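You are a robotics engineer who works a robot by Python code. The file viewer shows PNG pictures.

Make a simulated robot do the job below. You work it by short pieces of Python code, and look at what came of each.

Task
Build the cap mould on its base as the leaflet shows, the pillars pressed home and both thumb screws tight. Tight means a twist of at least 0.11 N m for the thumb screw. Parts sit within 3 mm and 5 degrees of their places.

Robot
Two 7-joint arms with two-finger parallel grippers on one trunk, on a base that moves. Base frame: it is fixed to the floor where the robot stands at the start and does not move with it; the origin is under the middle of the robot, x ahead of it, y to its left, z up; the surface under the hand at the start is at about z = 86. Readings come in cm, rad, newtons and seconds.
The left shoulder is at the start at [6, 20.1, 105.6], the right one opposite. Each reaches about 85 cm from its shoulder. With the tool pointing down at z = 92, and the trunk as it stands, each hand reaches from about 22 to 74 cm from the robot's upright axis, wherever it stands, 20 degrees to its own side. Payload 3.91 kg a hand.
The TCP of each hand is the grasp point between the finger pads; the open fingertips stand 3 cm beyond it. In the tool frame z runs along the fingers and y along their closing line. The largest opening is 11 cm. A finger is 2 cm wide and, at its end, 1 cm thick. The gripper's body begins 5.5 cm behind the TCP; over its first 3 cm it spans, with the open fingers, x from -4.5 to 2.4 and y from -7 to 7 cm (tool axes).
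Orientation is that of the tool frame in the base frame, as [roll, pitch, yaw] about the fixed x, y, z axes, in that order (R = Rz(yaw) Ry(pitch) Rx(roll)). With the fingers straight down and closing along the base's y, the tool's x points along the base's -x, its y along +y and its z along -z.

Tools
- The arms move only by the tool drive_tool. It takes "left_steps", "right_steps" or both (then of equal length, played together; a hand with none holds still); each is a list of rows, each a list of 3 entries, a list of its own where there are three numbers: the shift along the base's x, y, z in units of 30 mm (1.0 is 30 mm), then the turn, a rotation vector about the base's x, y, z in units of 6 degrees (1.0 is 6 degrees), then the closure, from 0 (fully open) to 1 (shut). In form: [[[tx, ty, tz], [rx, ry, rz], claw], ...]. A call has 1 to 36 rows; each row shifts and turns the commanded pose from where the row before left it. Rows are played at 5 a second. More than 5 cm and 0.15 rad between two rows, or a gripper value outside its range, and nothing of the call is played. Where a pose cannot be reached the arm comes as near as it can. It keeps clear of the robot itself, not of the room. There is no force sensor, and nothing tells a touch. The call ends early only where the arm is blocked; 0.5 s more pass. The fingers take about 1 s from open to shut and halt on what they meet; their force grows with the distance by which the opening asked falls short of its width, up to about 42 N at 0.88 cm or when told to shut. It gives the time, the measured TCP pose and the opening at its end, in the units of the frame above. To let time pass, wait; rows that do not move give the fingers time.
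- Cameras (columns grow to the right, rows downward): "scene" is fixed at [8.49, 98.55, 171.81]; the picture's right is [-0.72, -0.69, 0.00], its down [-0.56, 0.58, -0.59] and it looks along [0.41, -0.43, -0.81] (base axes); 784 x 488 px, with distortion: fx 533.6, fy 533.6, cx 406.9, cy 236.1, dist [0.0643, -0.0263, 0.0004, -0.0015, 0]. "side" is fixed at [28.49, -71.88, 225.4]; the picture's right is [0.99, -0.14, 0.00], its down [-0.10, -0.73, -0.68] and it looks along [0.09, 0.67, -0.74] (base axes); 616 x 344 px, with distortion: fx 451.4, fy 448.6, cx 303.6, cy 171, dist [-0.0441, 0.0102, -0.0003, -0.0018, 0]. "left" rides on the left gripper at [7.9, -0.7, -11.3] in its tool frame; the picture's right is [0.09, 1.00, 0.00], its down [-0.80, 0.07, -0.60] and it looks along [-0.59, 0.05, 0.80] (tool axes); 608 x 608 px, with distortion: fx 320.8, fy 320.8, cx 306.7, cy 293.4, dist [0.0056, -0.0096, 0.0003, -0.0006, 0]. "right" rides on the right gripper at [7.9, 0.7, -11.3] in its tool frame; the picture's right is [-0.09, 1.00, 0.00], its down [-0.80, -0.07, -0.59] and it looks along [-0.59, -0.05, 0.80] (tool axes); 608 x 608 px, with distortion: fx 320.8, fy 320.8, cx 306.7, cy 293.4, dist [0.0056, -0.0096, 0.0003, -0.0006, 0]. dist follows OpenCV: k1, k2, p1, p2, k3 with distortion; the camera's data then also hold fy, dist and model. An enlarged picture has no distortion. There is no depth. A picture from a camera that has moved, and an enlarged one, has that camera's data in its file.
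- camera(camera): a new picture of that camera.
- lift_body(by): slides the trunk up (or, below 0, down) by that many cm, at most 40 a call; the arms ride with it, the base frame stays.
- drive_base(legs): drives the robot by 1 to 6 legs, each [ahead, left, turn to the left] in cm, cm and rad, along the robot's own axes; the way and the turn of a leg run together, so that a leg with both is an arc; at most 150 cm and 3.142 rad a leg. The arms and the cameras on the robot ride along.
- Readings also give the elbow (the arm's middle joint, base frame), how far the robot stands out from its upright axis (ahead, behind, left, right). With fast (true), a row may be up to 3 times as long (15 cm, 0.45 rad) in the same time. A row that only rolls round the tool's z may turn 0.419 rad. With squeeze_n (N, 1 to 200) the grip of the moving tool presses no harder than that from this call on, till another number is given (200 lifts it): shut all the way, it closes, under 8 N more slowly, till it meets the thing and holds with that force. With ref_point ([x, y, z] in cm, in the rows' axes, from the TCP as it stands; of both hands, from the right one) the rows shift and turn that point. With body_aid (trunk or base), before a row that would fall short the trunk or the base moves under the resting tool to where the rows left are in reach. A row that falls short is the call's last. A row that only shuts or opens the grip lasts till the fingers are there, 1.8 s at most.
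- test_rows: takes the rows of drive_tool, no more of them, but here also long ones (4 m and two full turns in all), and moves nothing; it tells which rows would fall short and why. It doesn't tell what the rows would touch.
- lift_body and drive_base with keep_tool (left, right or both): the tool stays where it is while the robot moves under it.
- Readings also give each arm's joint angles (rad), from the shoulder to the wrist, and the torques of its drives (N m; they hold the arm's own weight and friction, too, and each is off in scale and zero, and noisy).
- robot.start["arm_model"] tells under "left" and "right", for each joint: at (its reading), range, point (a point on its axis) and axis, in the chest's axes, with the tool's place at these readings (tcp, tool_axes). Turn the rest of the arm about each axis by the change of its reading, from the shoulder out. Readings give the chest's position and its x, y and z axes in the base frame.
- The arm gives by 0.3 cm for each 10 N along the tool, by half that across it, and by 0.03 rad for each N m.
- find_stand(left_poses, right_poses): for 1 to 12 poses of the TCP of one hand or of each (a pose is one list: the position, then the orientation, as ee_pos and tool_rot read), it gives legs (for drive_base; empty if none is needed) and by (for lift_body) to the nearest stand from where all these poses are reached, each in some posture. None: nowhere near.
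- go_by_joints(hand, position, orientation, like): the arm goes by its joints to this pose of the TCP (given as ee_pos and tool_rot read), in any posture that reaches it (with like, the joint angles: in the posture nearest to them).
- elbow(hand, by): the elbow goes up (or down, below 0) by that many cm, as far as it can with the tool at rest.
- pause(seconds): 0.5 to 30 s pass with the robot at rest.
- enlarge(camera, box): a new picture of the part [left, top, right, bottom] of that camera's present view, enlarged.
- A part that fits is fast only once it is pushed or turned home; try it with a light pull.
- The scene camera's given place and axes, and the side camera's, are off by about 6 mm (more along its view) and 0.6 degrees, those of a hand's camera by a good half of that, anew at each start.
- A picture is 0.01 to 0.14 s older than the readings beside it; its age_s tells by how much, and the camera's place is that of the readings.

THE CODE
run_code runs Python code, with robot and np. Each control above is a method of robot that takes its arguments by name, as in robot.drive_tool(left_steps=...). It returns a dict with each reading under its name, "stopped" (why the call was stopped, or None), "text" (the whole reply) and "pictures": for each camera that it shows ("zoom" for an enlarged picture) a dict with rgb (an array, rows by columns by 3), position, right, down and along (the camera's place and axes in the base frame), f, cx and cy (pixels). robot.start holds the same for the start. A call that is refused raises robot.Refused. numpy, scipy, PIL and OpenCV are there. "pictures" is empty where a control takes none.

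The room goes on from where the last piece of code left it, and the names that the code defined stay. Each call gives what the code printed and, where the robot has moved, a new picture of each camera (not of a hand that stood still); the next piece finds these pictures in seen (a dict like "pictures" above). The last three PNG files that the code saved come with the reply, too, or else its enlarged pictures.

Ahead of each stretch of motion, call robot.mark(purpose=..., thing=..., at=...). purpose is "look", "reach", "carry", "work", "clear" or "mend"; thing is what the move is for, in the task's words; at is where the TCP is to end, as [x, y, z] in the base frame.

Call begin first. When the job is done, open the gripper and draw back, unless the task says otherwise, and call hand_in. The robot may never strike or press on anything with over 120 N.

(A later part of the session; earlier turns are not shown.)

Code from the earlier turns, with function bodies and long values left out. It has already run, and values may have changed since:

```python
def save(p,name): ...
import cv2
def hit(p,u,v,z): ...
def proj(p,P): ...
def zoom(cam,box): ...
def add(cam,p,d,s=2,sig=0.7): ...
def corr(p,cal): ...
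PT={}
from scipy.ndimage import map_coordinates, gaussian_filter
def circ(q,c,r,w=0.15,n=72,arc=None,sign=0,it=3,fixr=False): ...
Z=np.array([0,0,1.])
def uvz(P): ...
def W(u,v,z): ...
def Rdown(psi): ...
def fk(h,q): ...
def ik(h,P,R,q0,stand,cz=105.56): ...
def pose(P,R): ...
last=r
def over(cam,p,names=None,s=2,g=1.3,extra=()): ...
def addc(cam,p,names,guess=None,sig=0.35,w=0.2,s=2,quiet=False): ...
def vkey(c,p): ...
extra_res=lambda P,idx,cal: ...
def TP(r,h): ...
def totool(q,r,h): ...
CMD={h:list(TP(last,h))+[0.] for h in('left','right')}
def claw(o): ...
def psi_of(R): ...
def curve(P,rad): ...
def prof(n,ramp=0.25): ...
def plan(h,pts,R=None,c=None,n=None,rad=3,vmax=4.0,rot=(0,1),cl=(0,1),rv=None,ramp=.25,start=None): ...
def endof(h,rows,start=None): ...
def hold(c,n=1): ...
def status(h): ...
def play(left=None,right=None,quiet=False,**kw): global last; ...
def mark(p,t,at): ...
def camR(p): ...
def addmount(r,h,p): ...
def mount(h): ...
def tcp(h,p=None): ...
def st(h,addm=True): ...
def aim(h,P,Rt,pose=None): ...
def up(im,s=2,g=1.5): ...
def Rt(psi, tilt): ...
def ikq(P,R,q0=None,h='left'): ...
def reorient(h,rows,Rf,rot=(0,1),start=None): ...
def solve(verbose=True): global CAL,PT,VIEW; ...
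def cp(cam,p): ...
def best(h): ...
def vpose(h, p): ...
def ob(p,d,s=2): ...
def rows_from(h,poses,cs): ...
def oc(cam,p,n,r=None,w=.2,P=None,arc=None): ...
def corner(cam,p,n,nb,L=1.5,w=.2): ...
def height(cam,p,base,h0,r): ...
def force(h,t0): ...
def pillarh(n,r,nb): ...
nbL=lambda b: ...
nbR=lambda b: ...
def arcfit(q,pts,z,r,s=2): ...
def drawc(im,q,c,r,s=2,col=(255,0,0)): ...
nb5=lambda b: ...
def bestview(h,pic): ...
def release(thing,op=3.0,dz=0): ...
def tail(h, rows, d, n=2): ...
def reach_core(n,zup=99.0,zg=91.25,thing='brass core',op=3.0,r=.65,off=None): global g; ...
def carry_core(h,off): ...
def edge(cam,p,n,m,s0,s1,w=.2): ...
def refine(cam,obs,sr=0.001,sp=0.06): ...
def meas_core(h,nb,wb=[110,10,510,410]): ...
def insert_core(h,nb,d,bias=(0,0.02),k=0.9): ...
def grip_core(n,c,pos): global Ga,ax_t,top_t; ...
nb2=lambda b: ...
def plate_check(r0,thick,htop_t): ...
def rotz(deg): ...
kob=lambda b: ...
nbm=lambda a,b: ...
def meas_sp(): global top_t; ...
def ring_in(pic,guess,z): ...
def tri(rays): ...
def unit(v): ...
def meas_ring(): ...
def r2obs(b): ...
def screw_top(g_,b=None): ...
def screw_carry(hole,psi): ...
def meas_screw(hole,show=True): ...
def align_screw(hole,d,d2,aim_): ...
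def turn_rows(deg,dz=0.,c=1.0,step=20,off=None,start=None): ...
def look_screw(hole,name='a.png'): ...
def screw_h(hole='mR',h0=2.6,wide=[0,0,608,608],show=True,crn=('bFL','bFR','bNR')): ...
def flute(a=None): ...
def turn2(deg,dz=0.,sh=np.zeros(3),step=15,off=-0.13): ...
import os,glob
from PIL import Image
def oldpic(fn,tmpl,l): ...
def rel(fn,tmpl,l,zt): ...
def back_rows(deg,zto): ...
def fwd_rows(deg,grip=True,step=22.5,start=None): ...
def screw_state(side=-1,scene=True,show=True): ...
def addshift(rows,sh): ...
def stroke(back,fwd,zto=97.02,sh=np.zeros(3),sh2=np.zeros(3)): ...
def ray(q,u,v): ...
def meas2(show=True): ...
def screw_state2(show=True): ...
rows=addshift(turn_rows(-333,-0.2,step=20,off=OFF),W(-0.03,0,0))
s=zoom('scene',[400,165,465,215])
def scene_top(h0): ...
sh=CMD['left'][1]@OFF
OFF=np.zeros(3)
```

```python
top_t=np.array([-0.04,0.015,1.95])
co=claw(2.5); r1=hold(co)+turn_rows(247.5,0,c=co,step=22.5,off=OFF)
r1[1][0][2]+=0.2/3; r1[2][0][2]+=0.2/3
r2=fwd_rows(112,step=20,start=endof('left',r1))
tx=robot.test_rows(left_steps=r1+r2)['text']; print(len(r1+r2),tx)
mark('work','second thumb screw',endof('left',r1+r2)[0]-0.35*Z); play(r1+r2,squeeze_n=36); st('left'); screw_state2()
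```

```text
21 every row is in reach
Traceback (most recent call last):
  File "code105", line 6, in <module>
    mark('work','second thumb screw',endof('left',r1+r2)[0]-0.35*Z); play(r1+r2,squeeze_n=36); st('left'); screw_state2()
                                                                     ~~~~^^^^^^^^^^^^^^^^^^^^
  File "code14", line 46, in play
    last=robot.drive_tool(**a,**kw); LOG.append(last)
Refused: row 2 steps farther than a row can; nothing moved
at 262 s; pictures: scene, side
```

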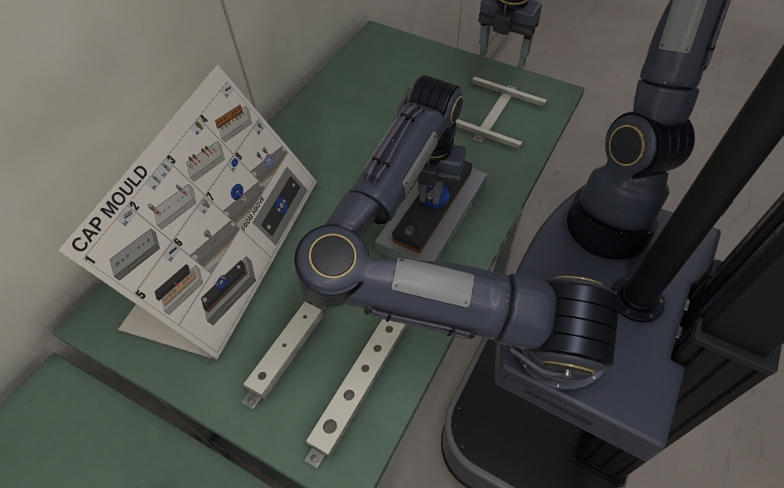

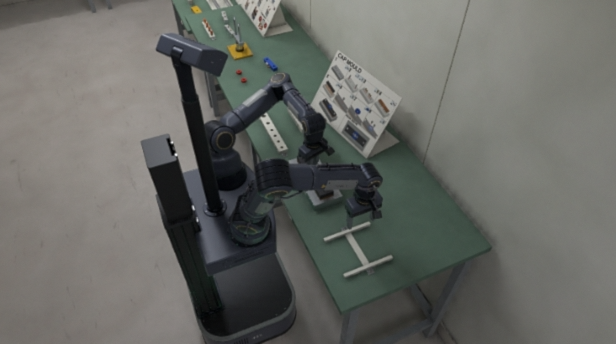

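```python
r0=hold(co)+[[[0.,0.,0.38/3],[0.,0.,7.5/6],co]]
r1=r0+turn_rows(240,0,c=co,step=22.5,off=OFF,start=endof('left',r0))
r2=fwd_rows(112,step=20,start=endof('left',r1))
tx=robot.test_rows(left_steps=r1+r2)['text']; print(len(r1+r2),tx)
mark('work','second thumb screw',endof('left',r1+r2)[0]-0.35*Z); play(r1+r2,squeeze_n=36); st('left'); screw_state2()
```

```text
22 every row is in reach
left t 268.4 uvz [60.6  32.79 96.99] psi -119.3 lean(u,v) mrad [-1.  -0.6] err [-0.25 -0.19 -0.29] [-0.6  1.   0.5] open 1.37 
   q [0.202, 1.021, 1.225, 1.855, -1.129, 1.48, -0.613] tau [-2.99, -9.99, 3.68, -2.83, -0.69, 0.44, -0.14]
  by cam [60.639 32.742 96.921] psi -119.21 lean [-1.1  0.5] err [-0.21  -0.236 -0.354]
ring [60.66 30.79 93.55] 2.912 h by axis 1.434 side [-0.03  0.01] r 0.6878 in tool [0.05 0.01 1.97]
flute phase -6.2 amp 0.009 top in tool [0.061 0.019 1.95 ] 0.687 height 1.455
at 268 s; pictures: scene, left, side, b.png
```

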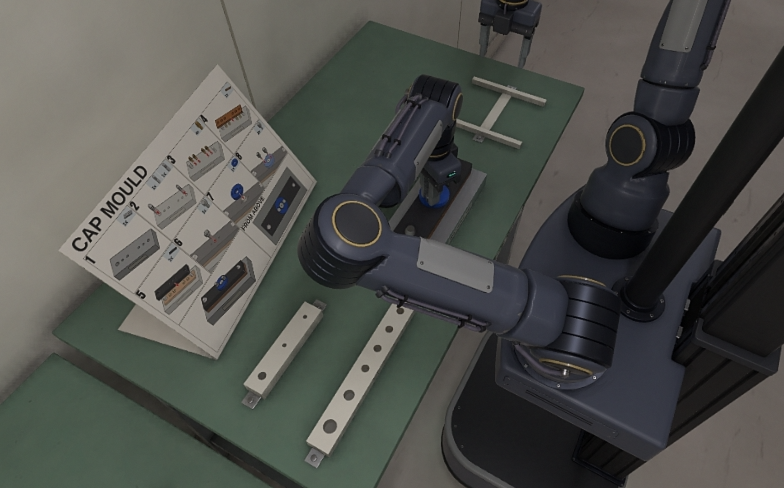

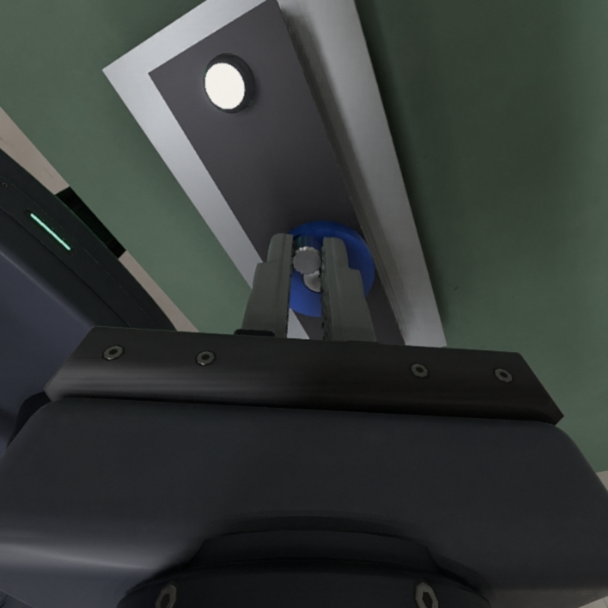

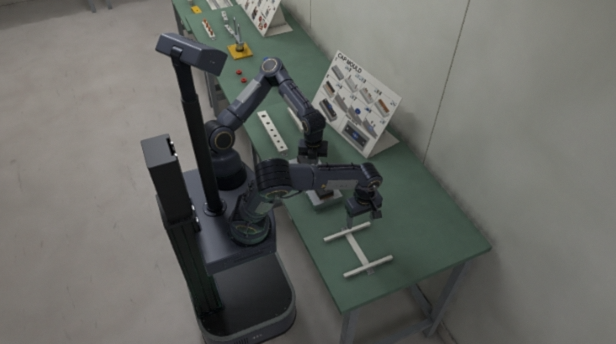

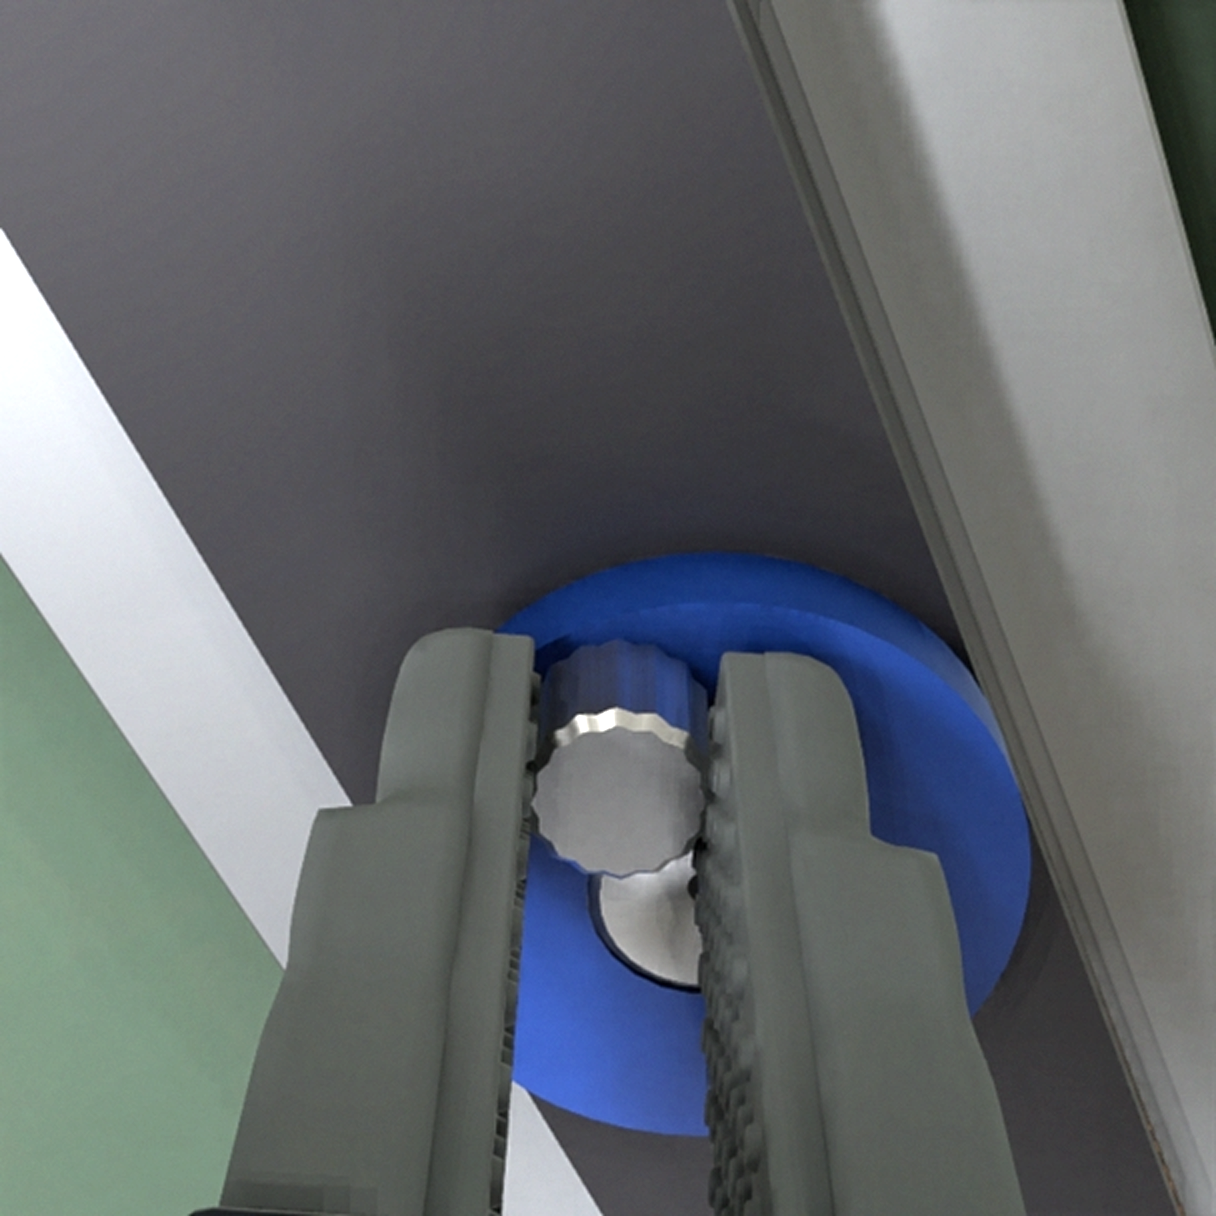

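```python
rows=fwd_rows(20,grip=False,step=7)
mark('work','second thumb screw',best('left')[0]); play(rows); st('left'); screw_state2()
```

```text
left t 269.5 uvz [60.58 32.8  96.98] psi -139.0 lean(u,v) mrad [-1.9 -0.9] err [-0.27 -0.17 -0.29] [-0.9  1.9  5.6] open 1.37 
   q [0.216, 1.056, 1.267, 1.854, -1.155, 1.52, -0.942] tau [-3.26, -9.84, 3.69, -2.63, -0.56, 0.43, -0.21]
  by cam [60.531 32.871 96.905] psi -139.07 lean [-3.9  1.6] err [-0.317 -0.107 -0.365]
ring [60.61 30.86 93.55] 2.909 h by axis 1.443 side [-0.01  0.01] r 0.6895 in tool [0.07 0.02 1.95]
flute phase -7.0 amp 0.006 top in tool [0.06  0.029 1.95 ] 0.692 height 1.442
at 270 s; pictures: scene, left, side, b.png
```

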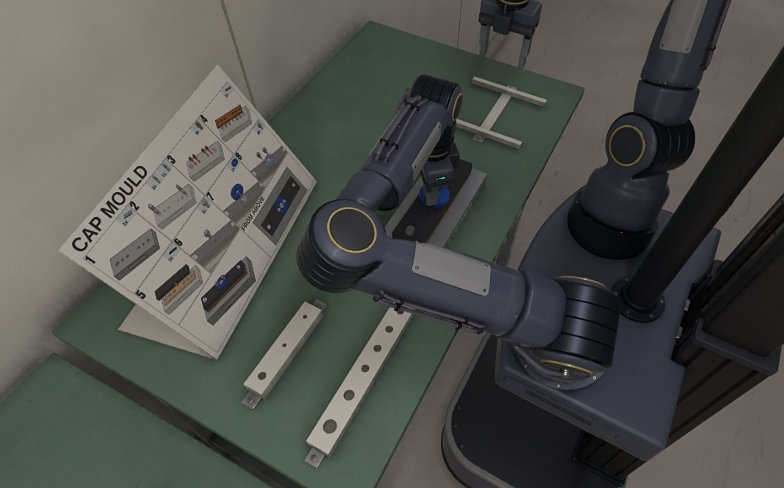

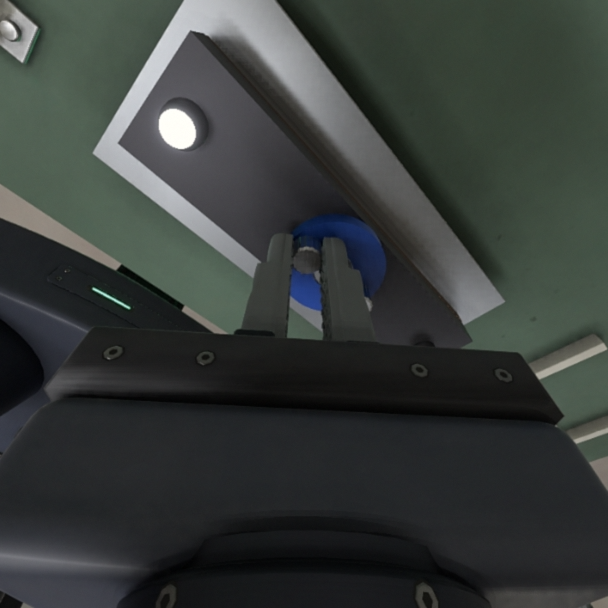

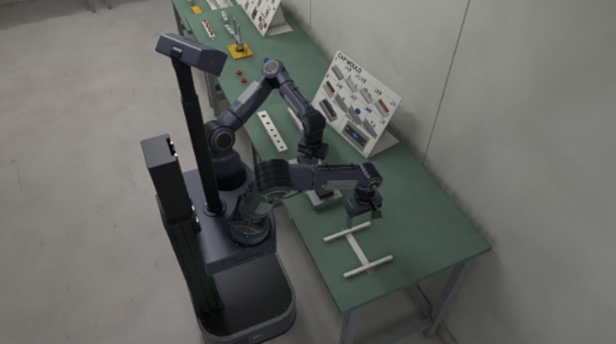

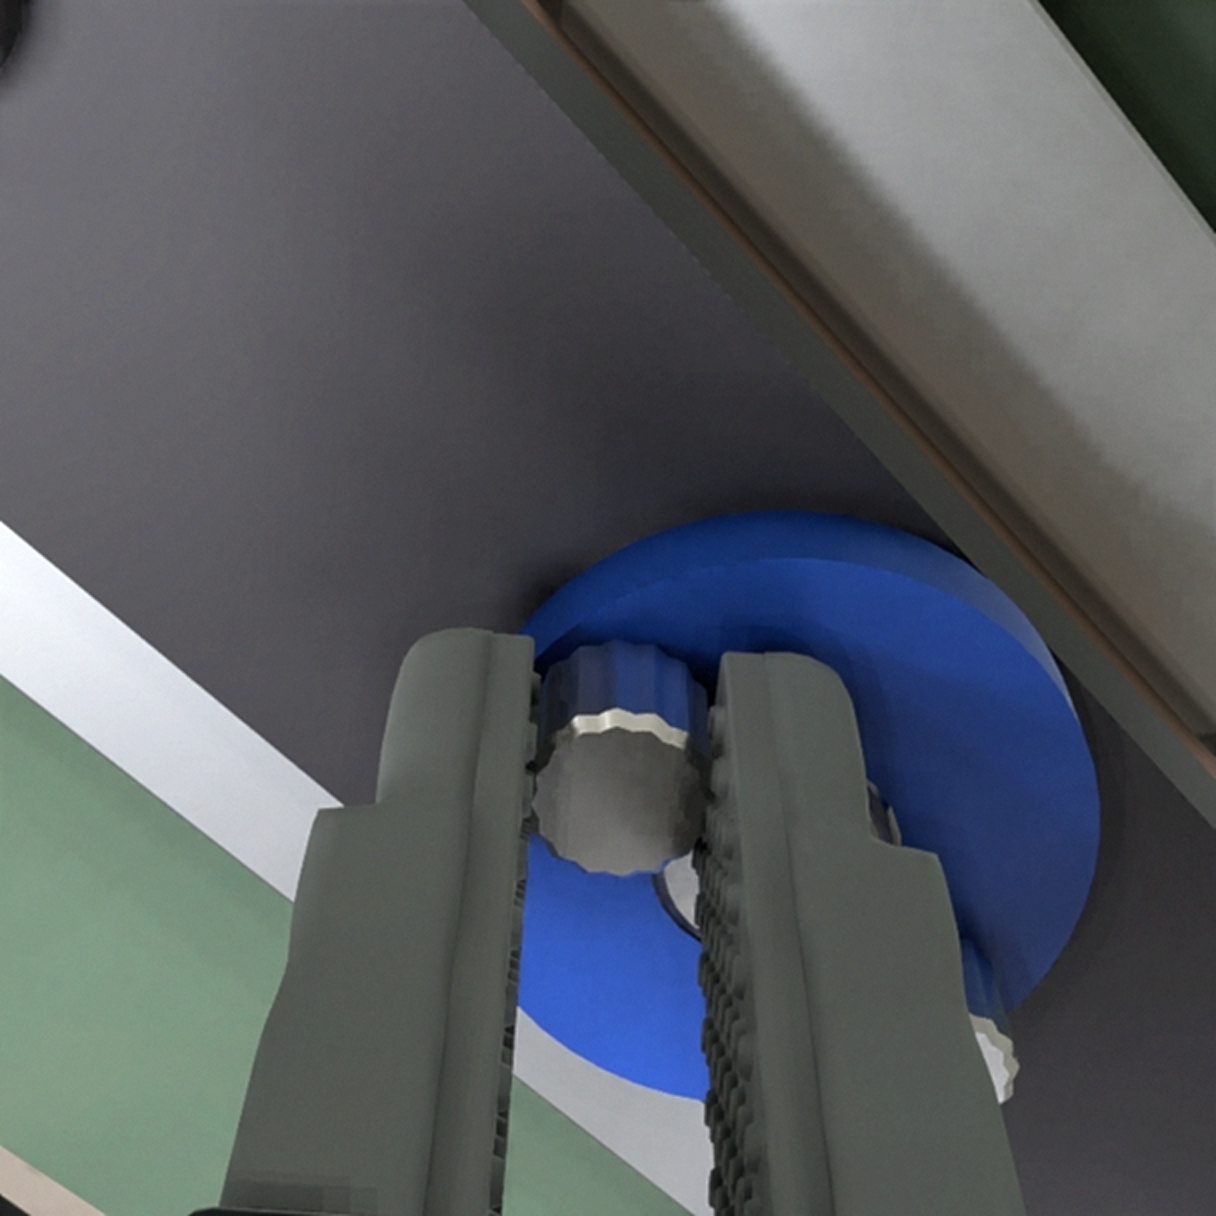

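```python
p=CMD['left'][0]; r0=hold(claw(2.7)); t=W(66,50,106)
rows=plan('left',[p*[1,1,0]+[0,0,104.5],t],c=claw(7.6),cl=(.4,1),rad=[(4,6)],vmax=3.4,start=endof('left',r0))
P_=p.copy()
for r in rows: P_=P_+3*np.array(r[0]); print(uvz(P_).round(1),round(r[2],2),end='; ')
tx=robot.test_rows(left_steps=r0+rows)['text']; print(tx)
if tx.startswith('every'):
    mark('clear','second thumb screw',t); play(r0+rows); st('left')
    s=zoom('scene',[365,148,500,282]); save(up(s['rgb'],2,1.6),'a.png')
    s2=zoom('scene',[400,165,465,215]); save(up(s2['rgb'],2,1.6),'b.png')
```

```text
[60.8 33.  97.9] 0.75; [60.8 33.  99.7] 0.75; [ 61.   33.6 102.7] 0.75; [ 61.7  35.9 104.4] 0.75; [ 62.6  38.8 105. ] 0.68; [ 63.5  41.8 105.3] 0.61; [ 64.4  44.7 105.5] 0.53; [ 65.3  47.6 105.8] 0.46; [ 65.8  49.4 105.9] 0.38; [ 66.  50. 106.] 0.31; every row is in reach
left t 272.6 uvz [ 65.77  49.85 105.53] psi -139.3 lean(u,v) mrad [-1.6 -7.4] err [-0.23 -0.15 -0.47] [-7.4  1.6  0.6] open 7.61 
   q [0.705, 0.815, 1.515, 1.733, -1.026, 1.698, -1.47] tau [-3.92, -10.11, 3.78, -2.56, -0.08, 0.08, 0.03]
  by cam [ 65.805  49.884 105.566] psi -139.37 lean [-1.8 -7.8] err [-0.195 -0.116 -0.434]
at 273 s; pictures: scene, left, side, a.png, b.png
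```

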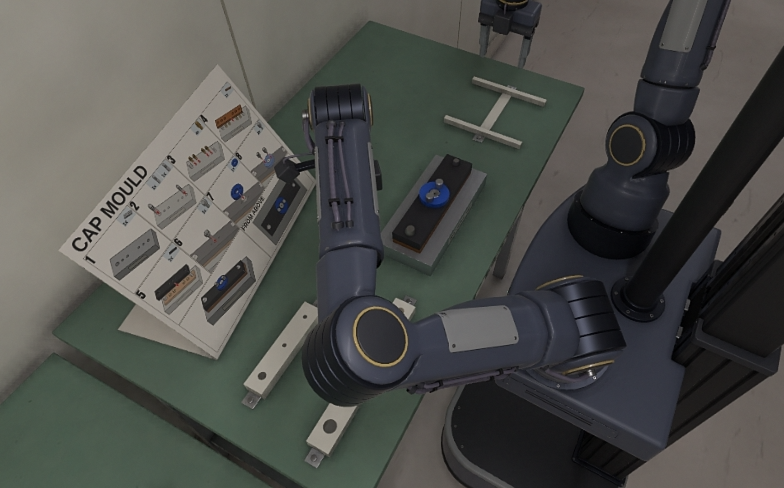

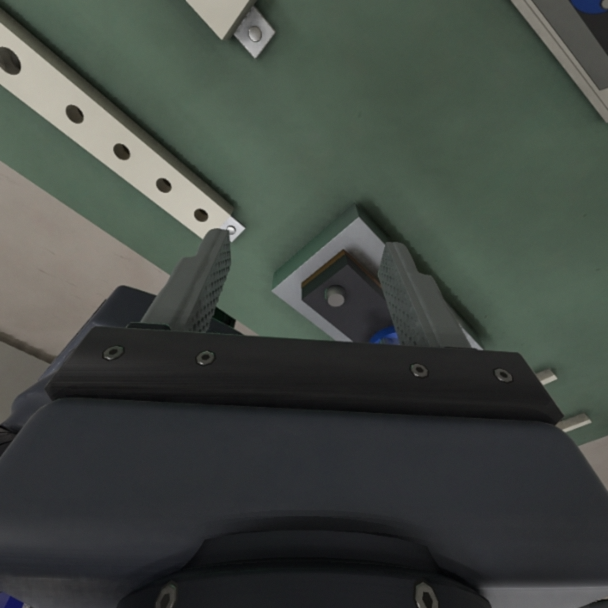

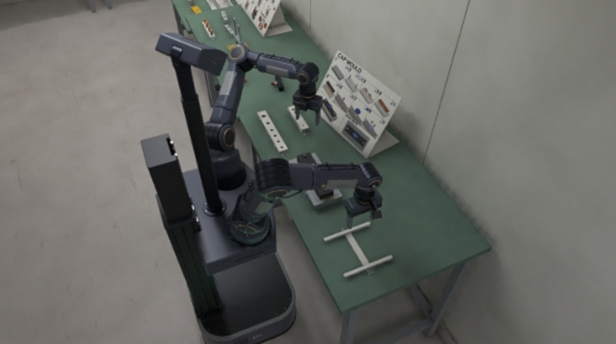

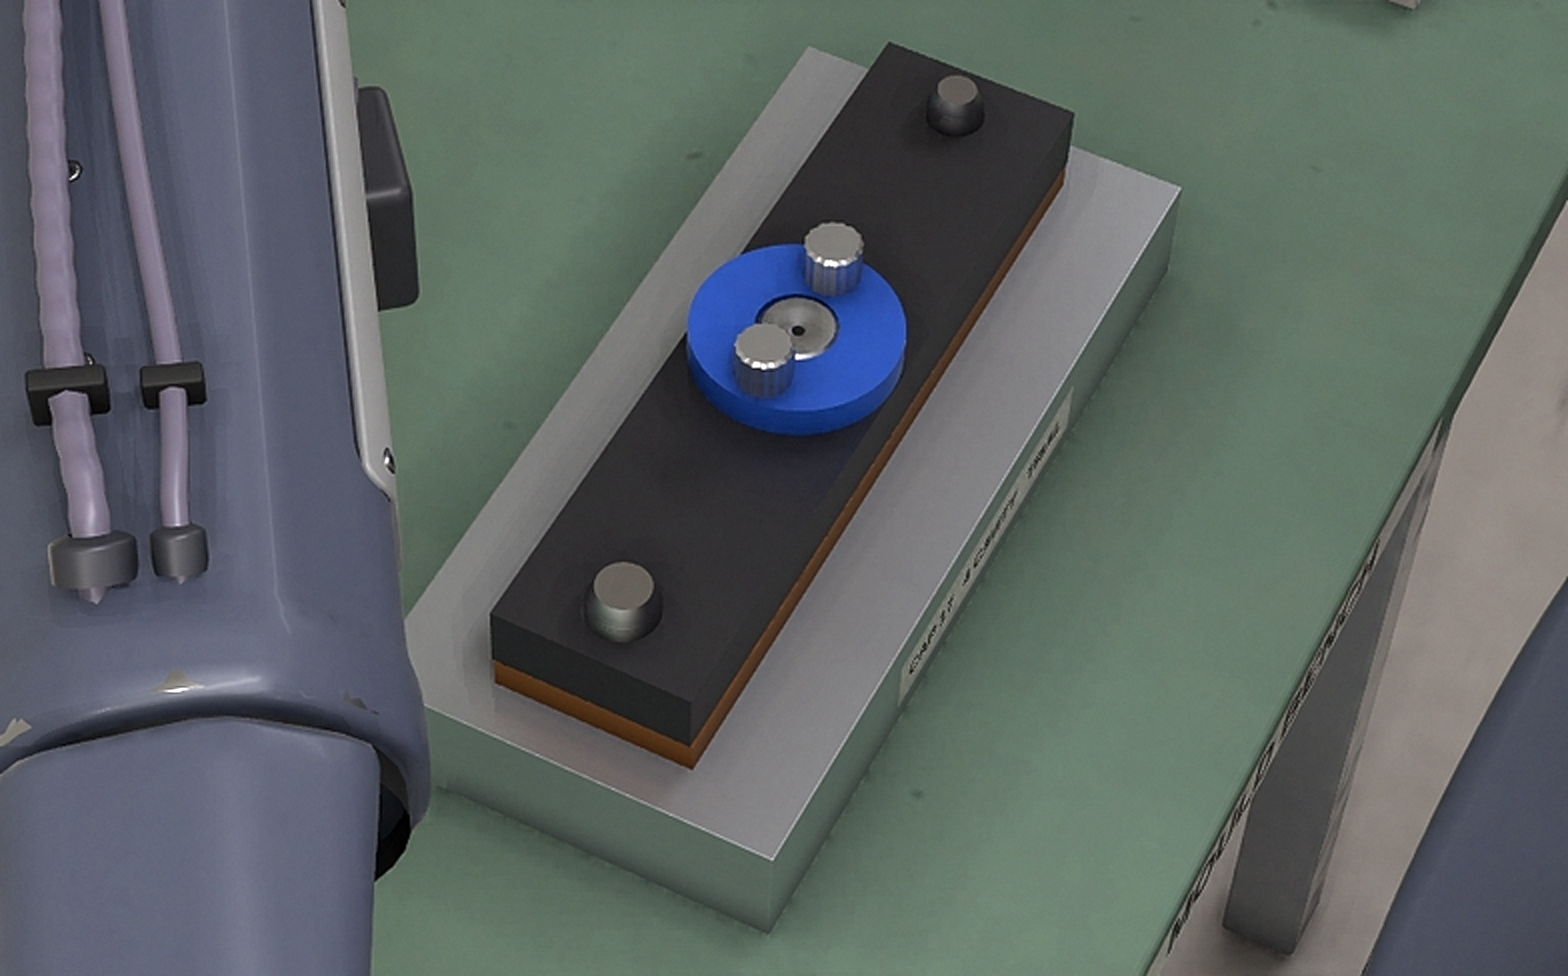

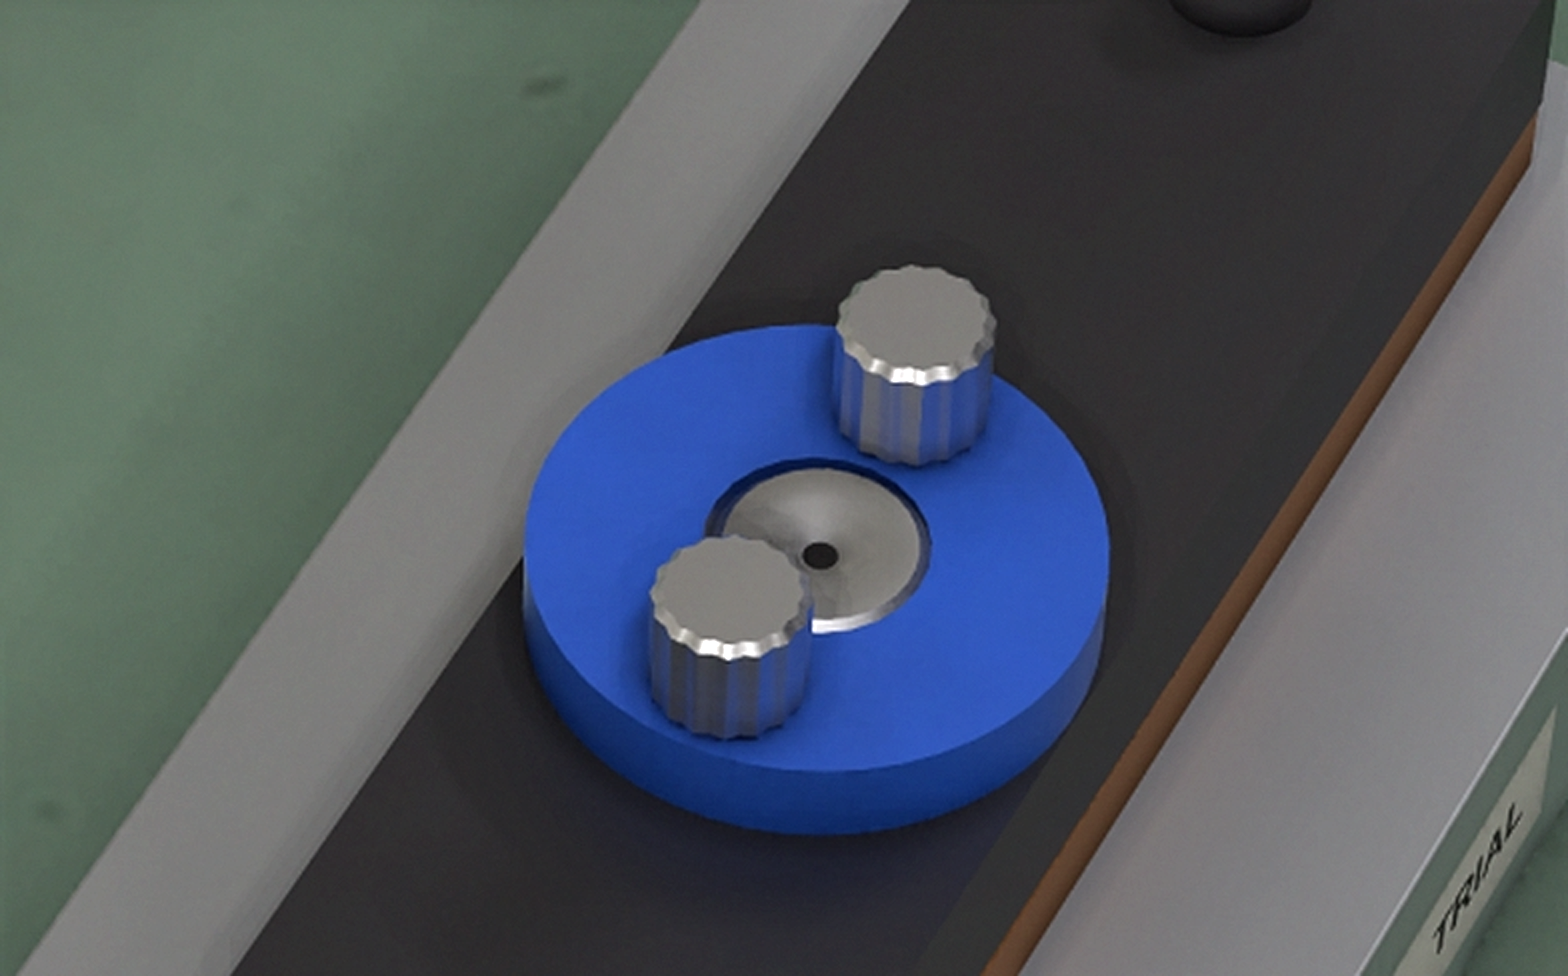

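```python
q=cp('scene',s2)
cR,rR,e=circ(q,PT['mC']+Z,2.9,w=.25,n=120); print('ring',uvz(cR).round(3),round(rR,3))
for nm,base in(('far screw',W(60.71,28.9,93.55)),('near screw',W(60.745,32.89,93.55))):
    ct,rt,e=circ(q,base+Z*1.4,.685,w=.06,n=100); o=q['position']; d=ct-o; t=((base-o)[:2]@d[:2])/(d[:2]@d[:2]); print(nm,uvz(o+t*d-base).round(3),round(rt,3))
def phase_scene(q,c):
    c,rr,e=circ(q,c,.685,w=.06,n=160); im=gaussian_filter(q['rgb'].astype(float),(0.6,0.6,0)); an=np.linspace(0,2*np.pi,320,endpoint=False); d=np.stack([np.cos(an),np.sin(an),0*an],-1); t=np.linspace(-.05,.05,41)
    uv=proj(q,c+d[:,None,:]*(rr+t)[None,:,None]); v=np.stack([map_coordinates(im[...,j],[uv[...,1],uv[...,0]],order=1,mode='nearest') for j in range(3)],-1)
    g=np.linalg.norm(np.gradient(v,axis=1),axis=-1); r_=t[g.argmax(1)]; F=((r_-r_.mean())*np.exp(1j*16*an)).mean(); return round(np.degrees(np.angle(F))/16,1),round(abs(F),4)
print('far screw flute phase now',phase_scene(q,W(60.71,28.9,94.95)))
old=[f for f in sorted(glob.glob('pics/5*_zoom.png')) if Image.open(f).size==(784,488)]; print(old)
for nm,r_ in(('h0',.7),('h5',.55)):
    zz=zoom('scene',(lambda uv:[uv[0]-30,uv[1]-22,uv[0]+30,uv[1]+22])(proj(cp('scene',seen['scene']),PT[nm]+Z*4))); print(nm,end=' '); height('scene',zz,PT[nm],4.03,r_)
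save(np.array(Image.open('leaf_all.png').convert('RGB')),'c.png')
tiles=[np.array(Image.open(f).convert('RGB')) for f in old]
save(np.vstack([np.hstack([cv2.resize(x,(392,244)) for x in (tiles+[tiles[0]*0]*4)[i:i+4]]) for i in range(0,len(tiles),4)]),'b.png')
```

```text
ring [60.781 30.907 93.551] 2.897
far screw [0.028 0.012 1.419] 0.687
near screw [0.027 0.012 1.393] 0.68
far screw flute phase now (np.float64(0.7), np.float64(0.0062))
['pics/507_zoom.png', 'pics/517_zoom.png', 'pics/525_zoom.png', 'pics/548_zoom.png', 'pics/550_zoom.png', 'pics/552_zoom.png', 'pics/560_zoom.png', 'pics/591_zoom.png', 'pics/593_zoom.png']
h0 height 4.019 side [0.007 0.004] r 0.747 e 0.002
h5 height 3.981 side [-0.056 -0.021] r 0.552 e 0.004
at 273 s; pictures: c.png, b.png
```

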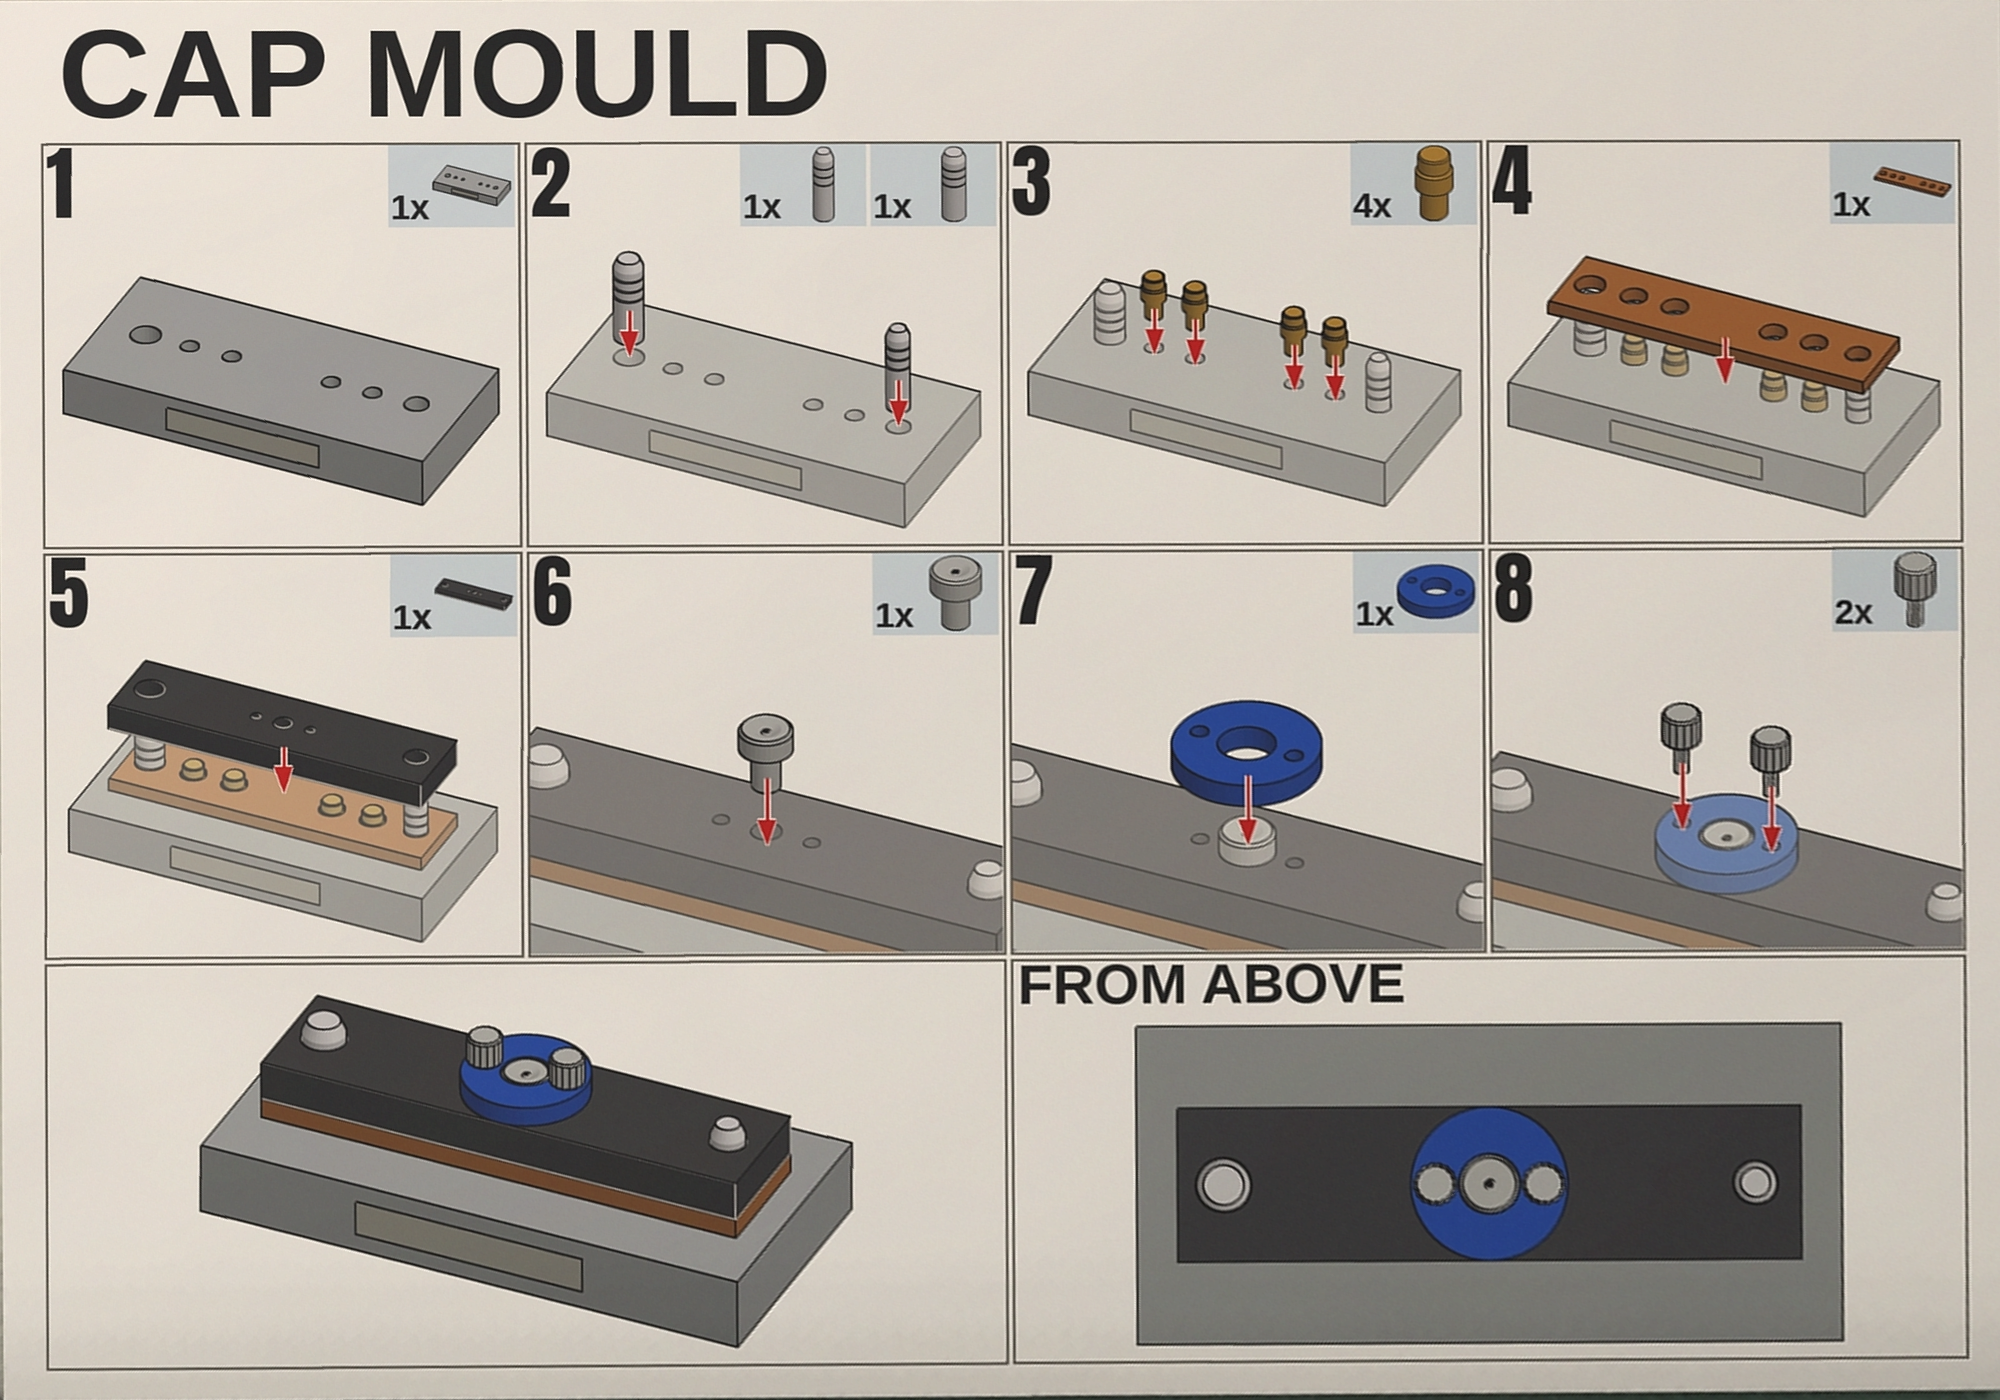

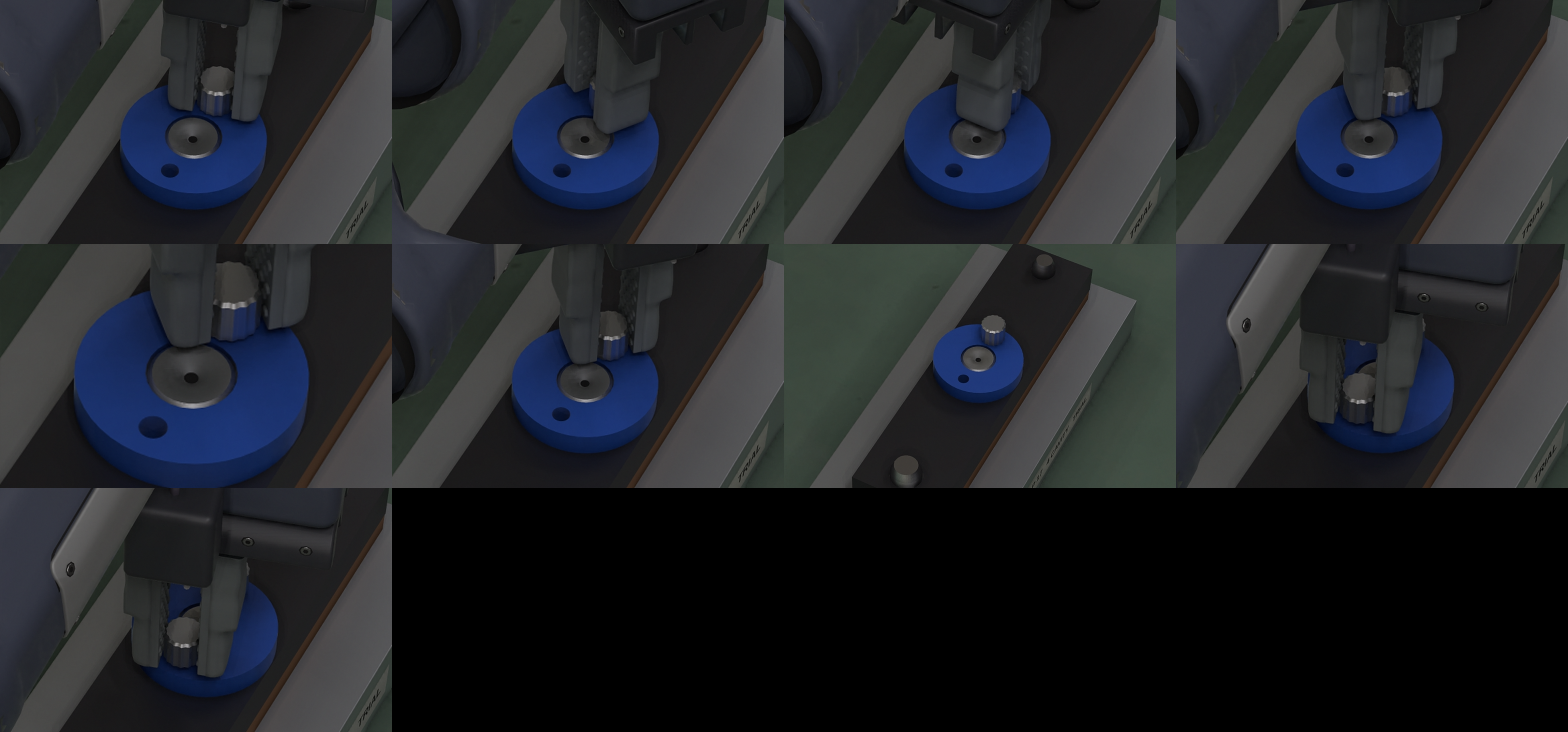

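```python
for f,bx in(('pics/548_zoom.png',[405,165,465,215]),('pics/550_zoom.png',[415,177,455,207]),('pics/560_zoom.png',[370,155,500,236])):
    q0=cp('scene',zoom('scene',bx)); now=phase_scene(q0,W(60.71,28.9,94.95)); im_now=q0['rgb'].copy(); q0['rgb']=np.array(Image.open(f).convert('RGB')); print(f,'then',phase_scene(q0,W(60.71,28.9,94.95)),'now',now)
    if '550' in f: save(np.hstack([up(q0['rgb'][10:220,380:560],4,1.8),up(im_now[10:220,380:560],4,1.8)]),'a.png')
```

```text
pics/548_zoom.png then (np.float64(2.0), np.float64(0.0028)) now (np.float64(1.9), np.float64(0.0047))
pics/550_zoom.png then (np.float64(2.2), np.float64(0.0043)) now (np.float64(1.5), np.float64(0.0044))
pics/560_zoom.png then (np.float64(0.7), np.float64(0.0026)) now (np.float64(-1.3), np.float64(0.0023))
at 273 s; pictures: a.png
```

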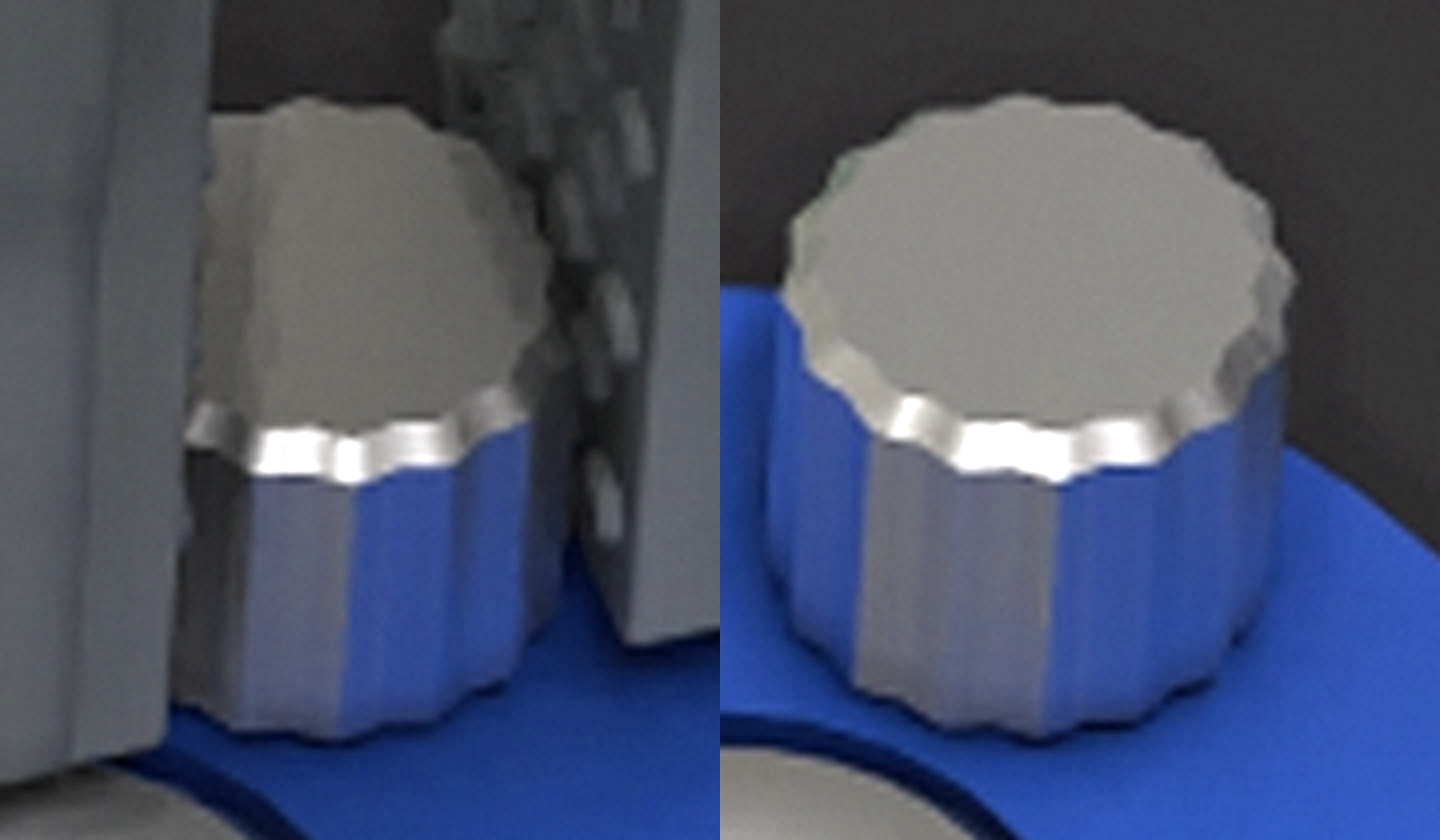

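Request:
hand_in()

```text
Handed in.
```

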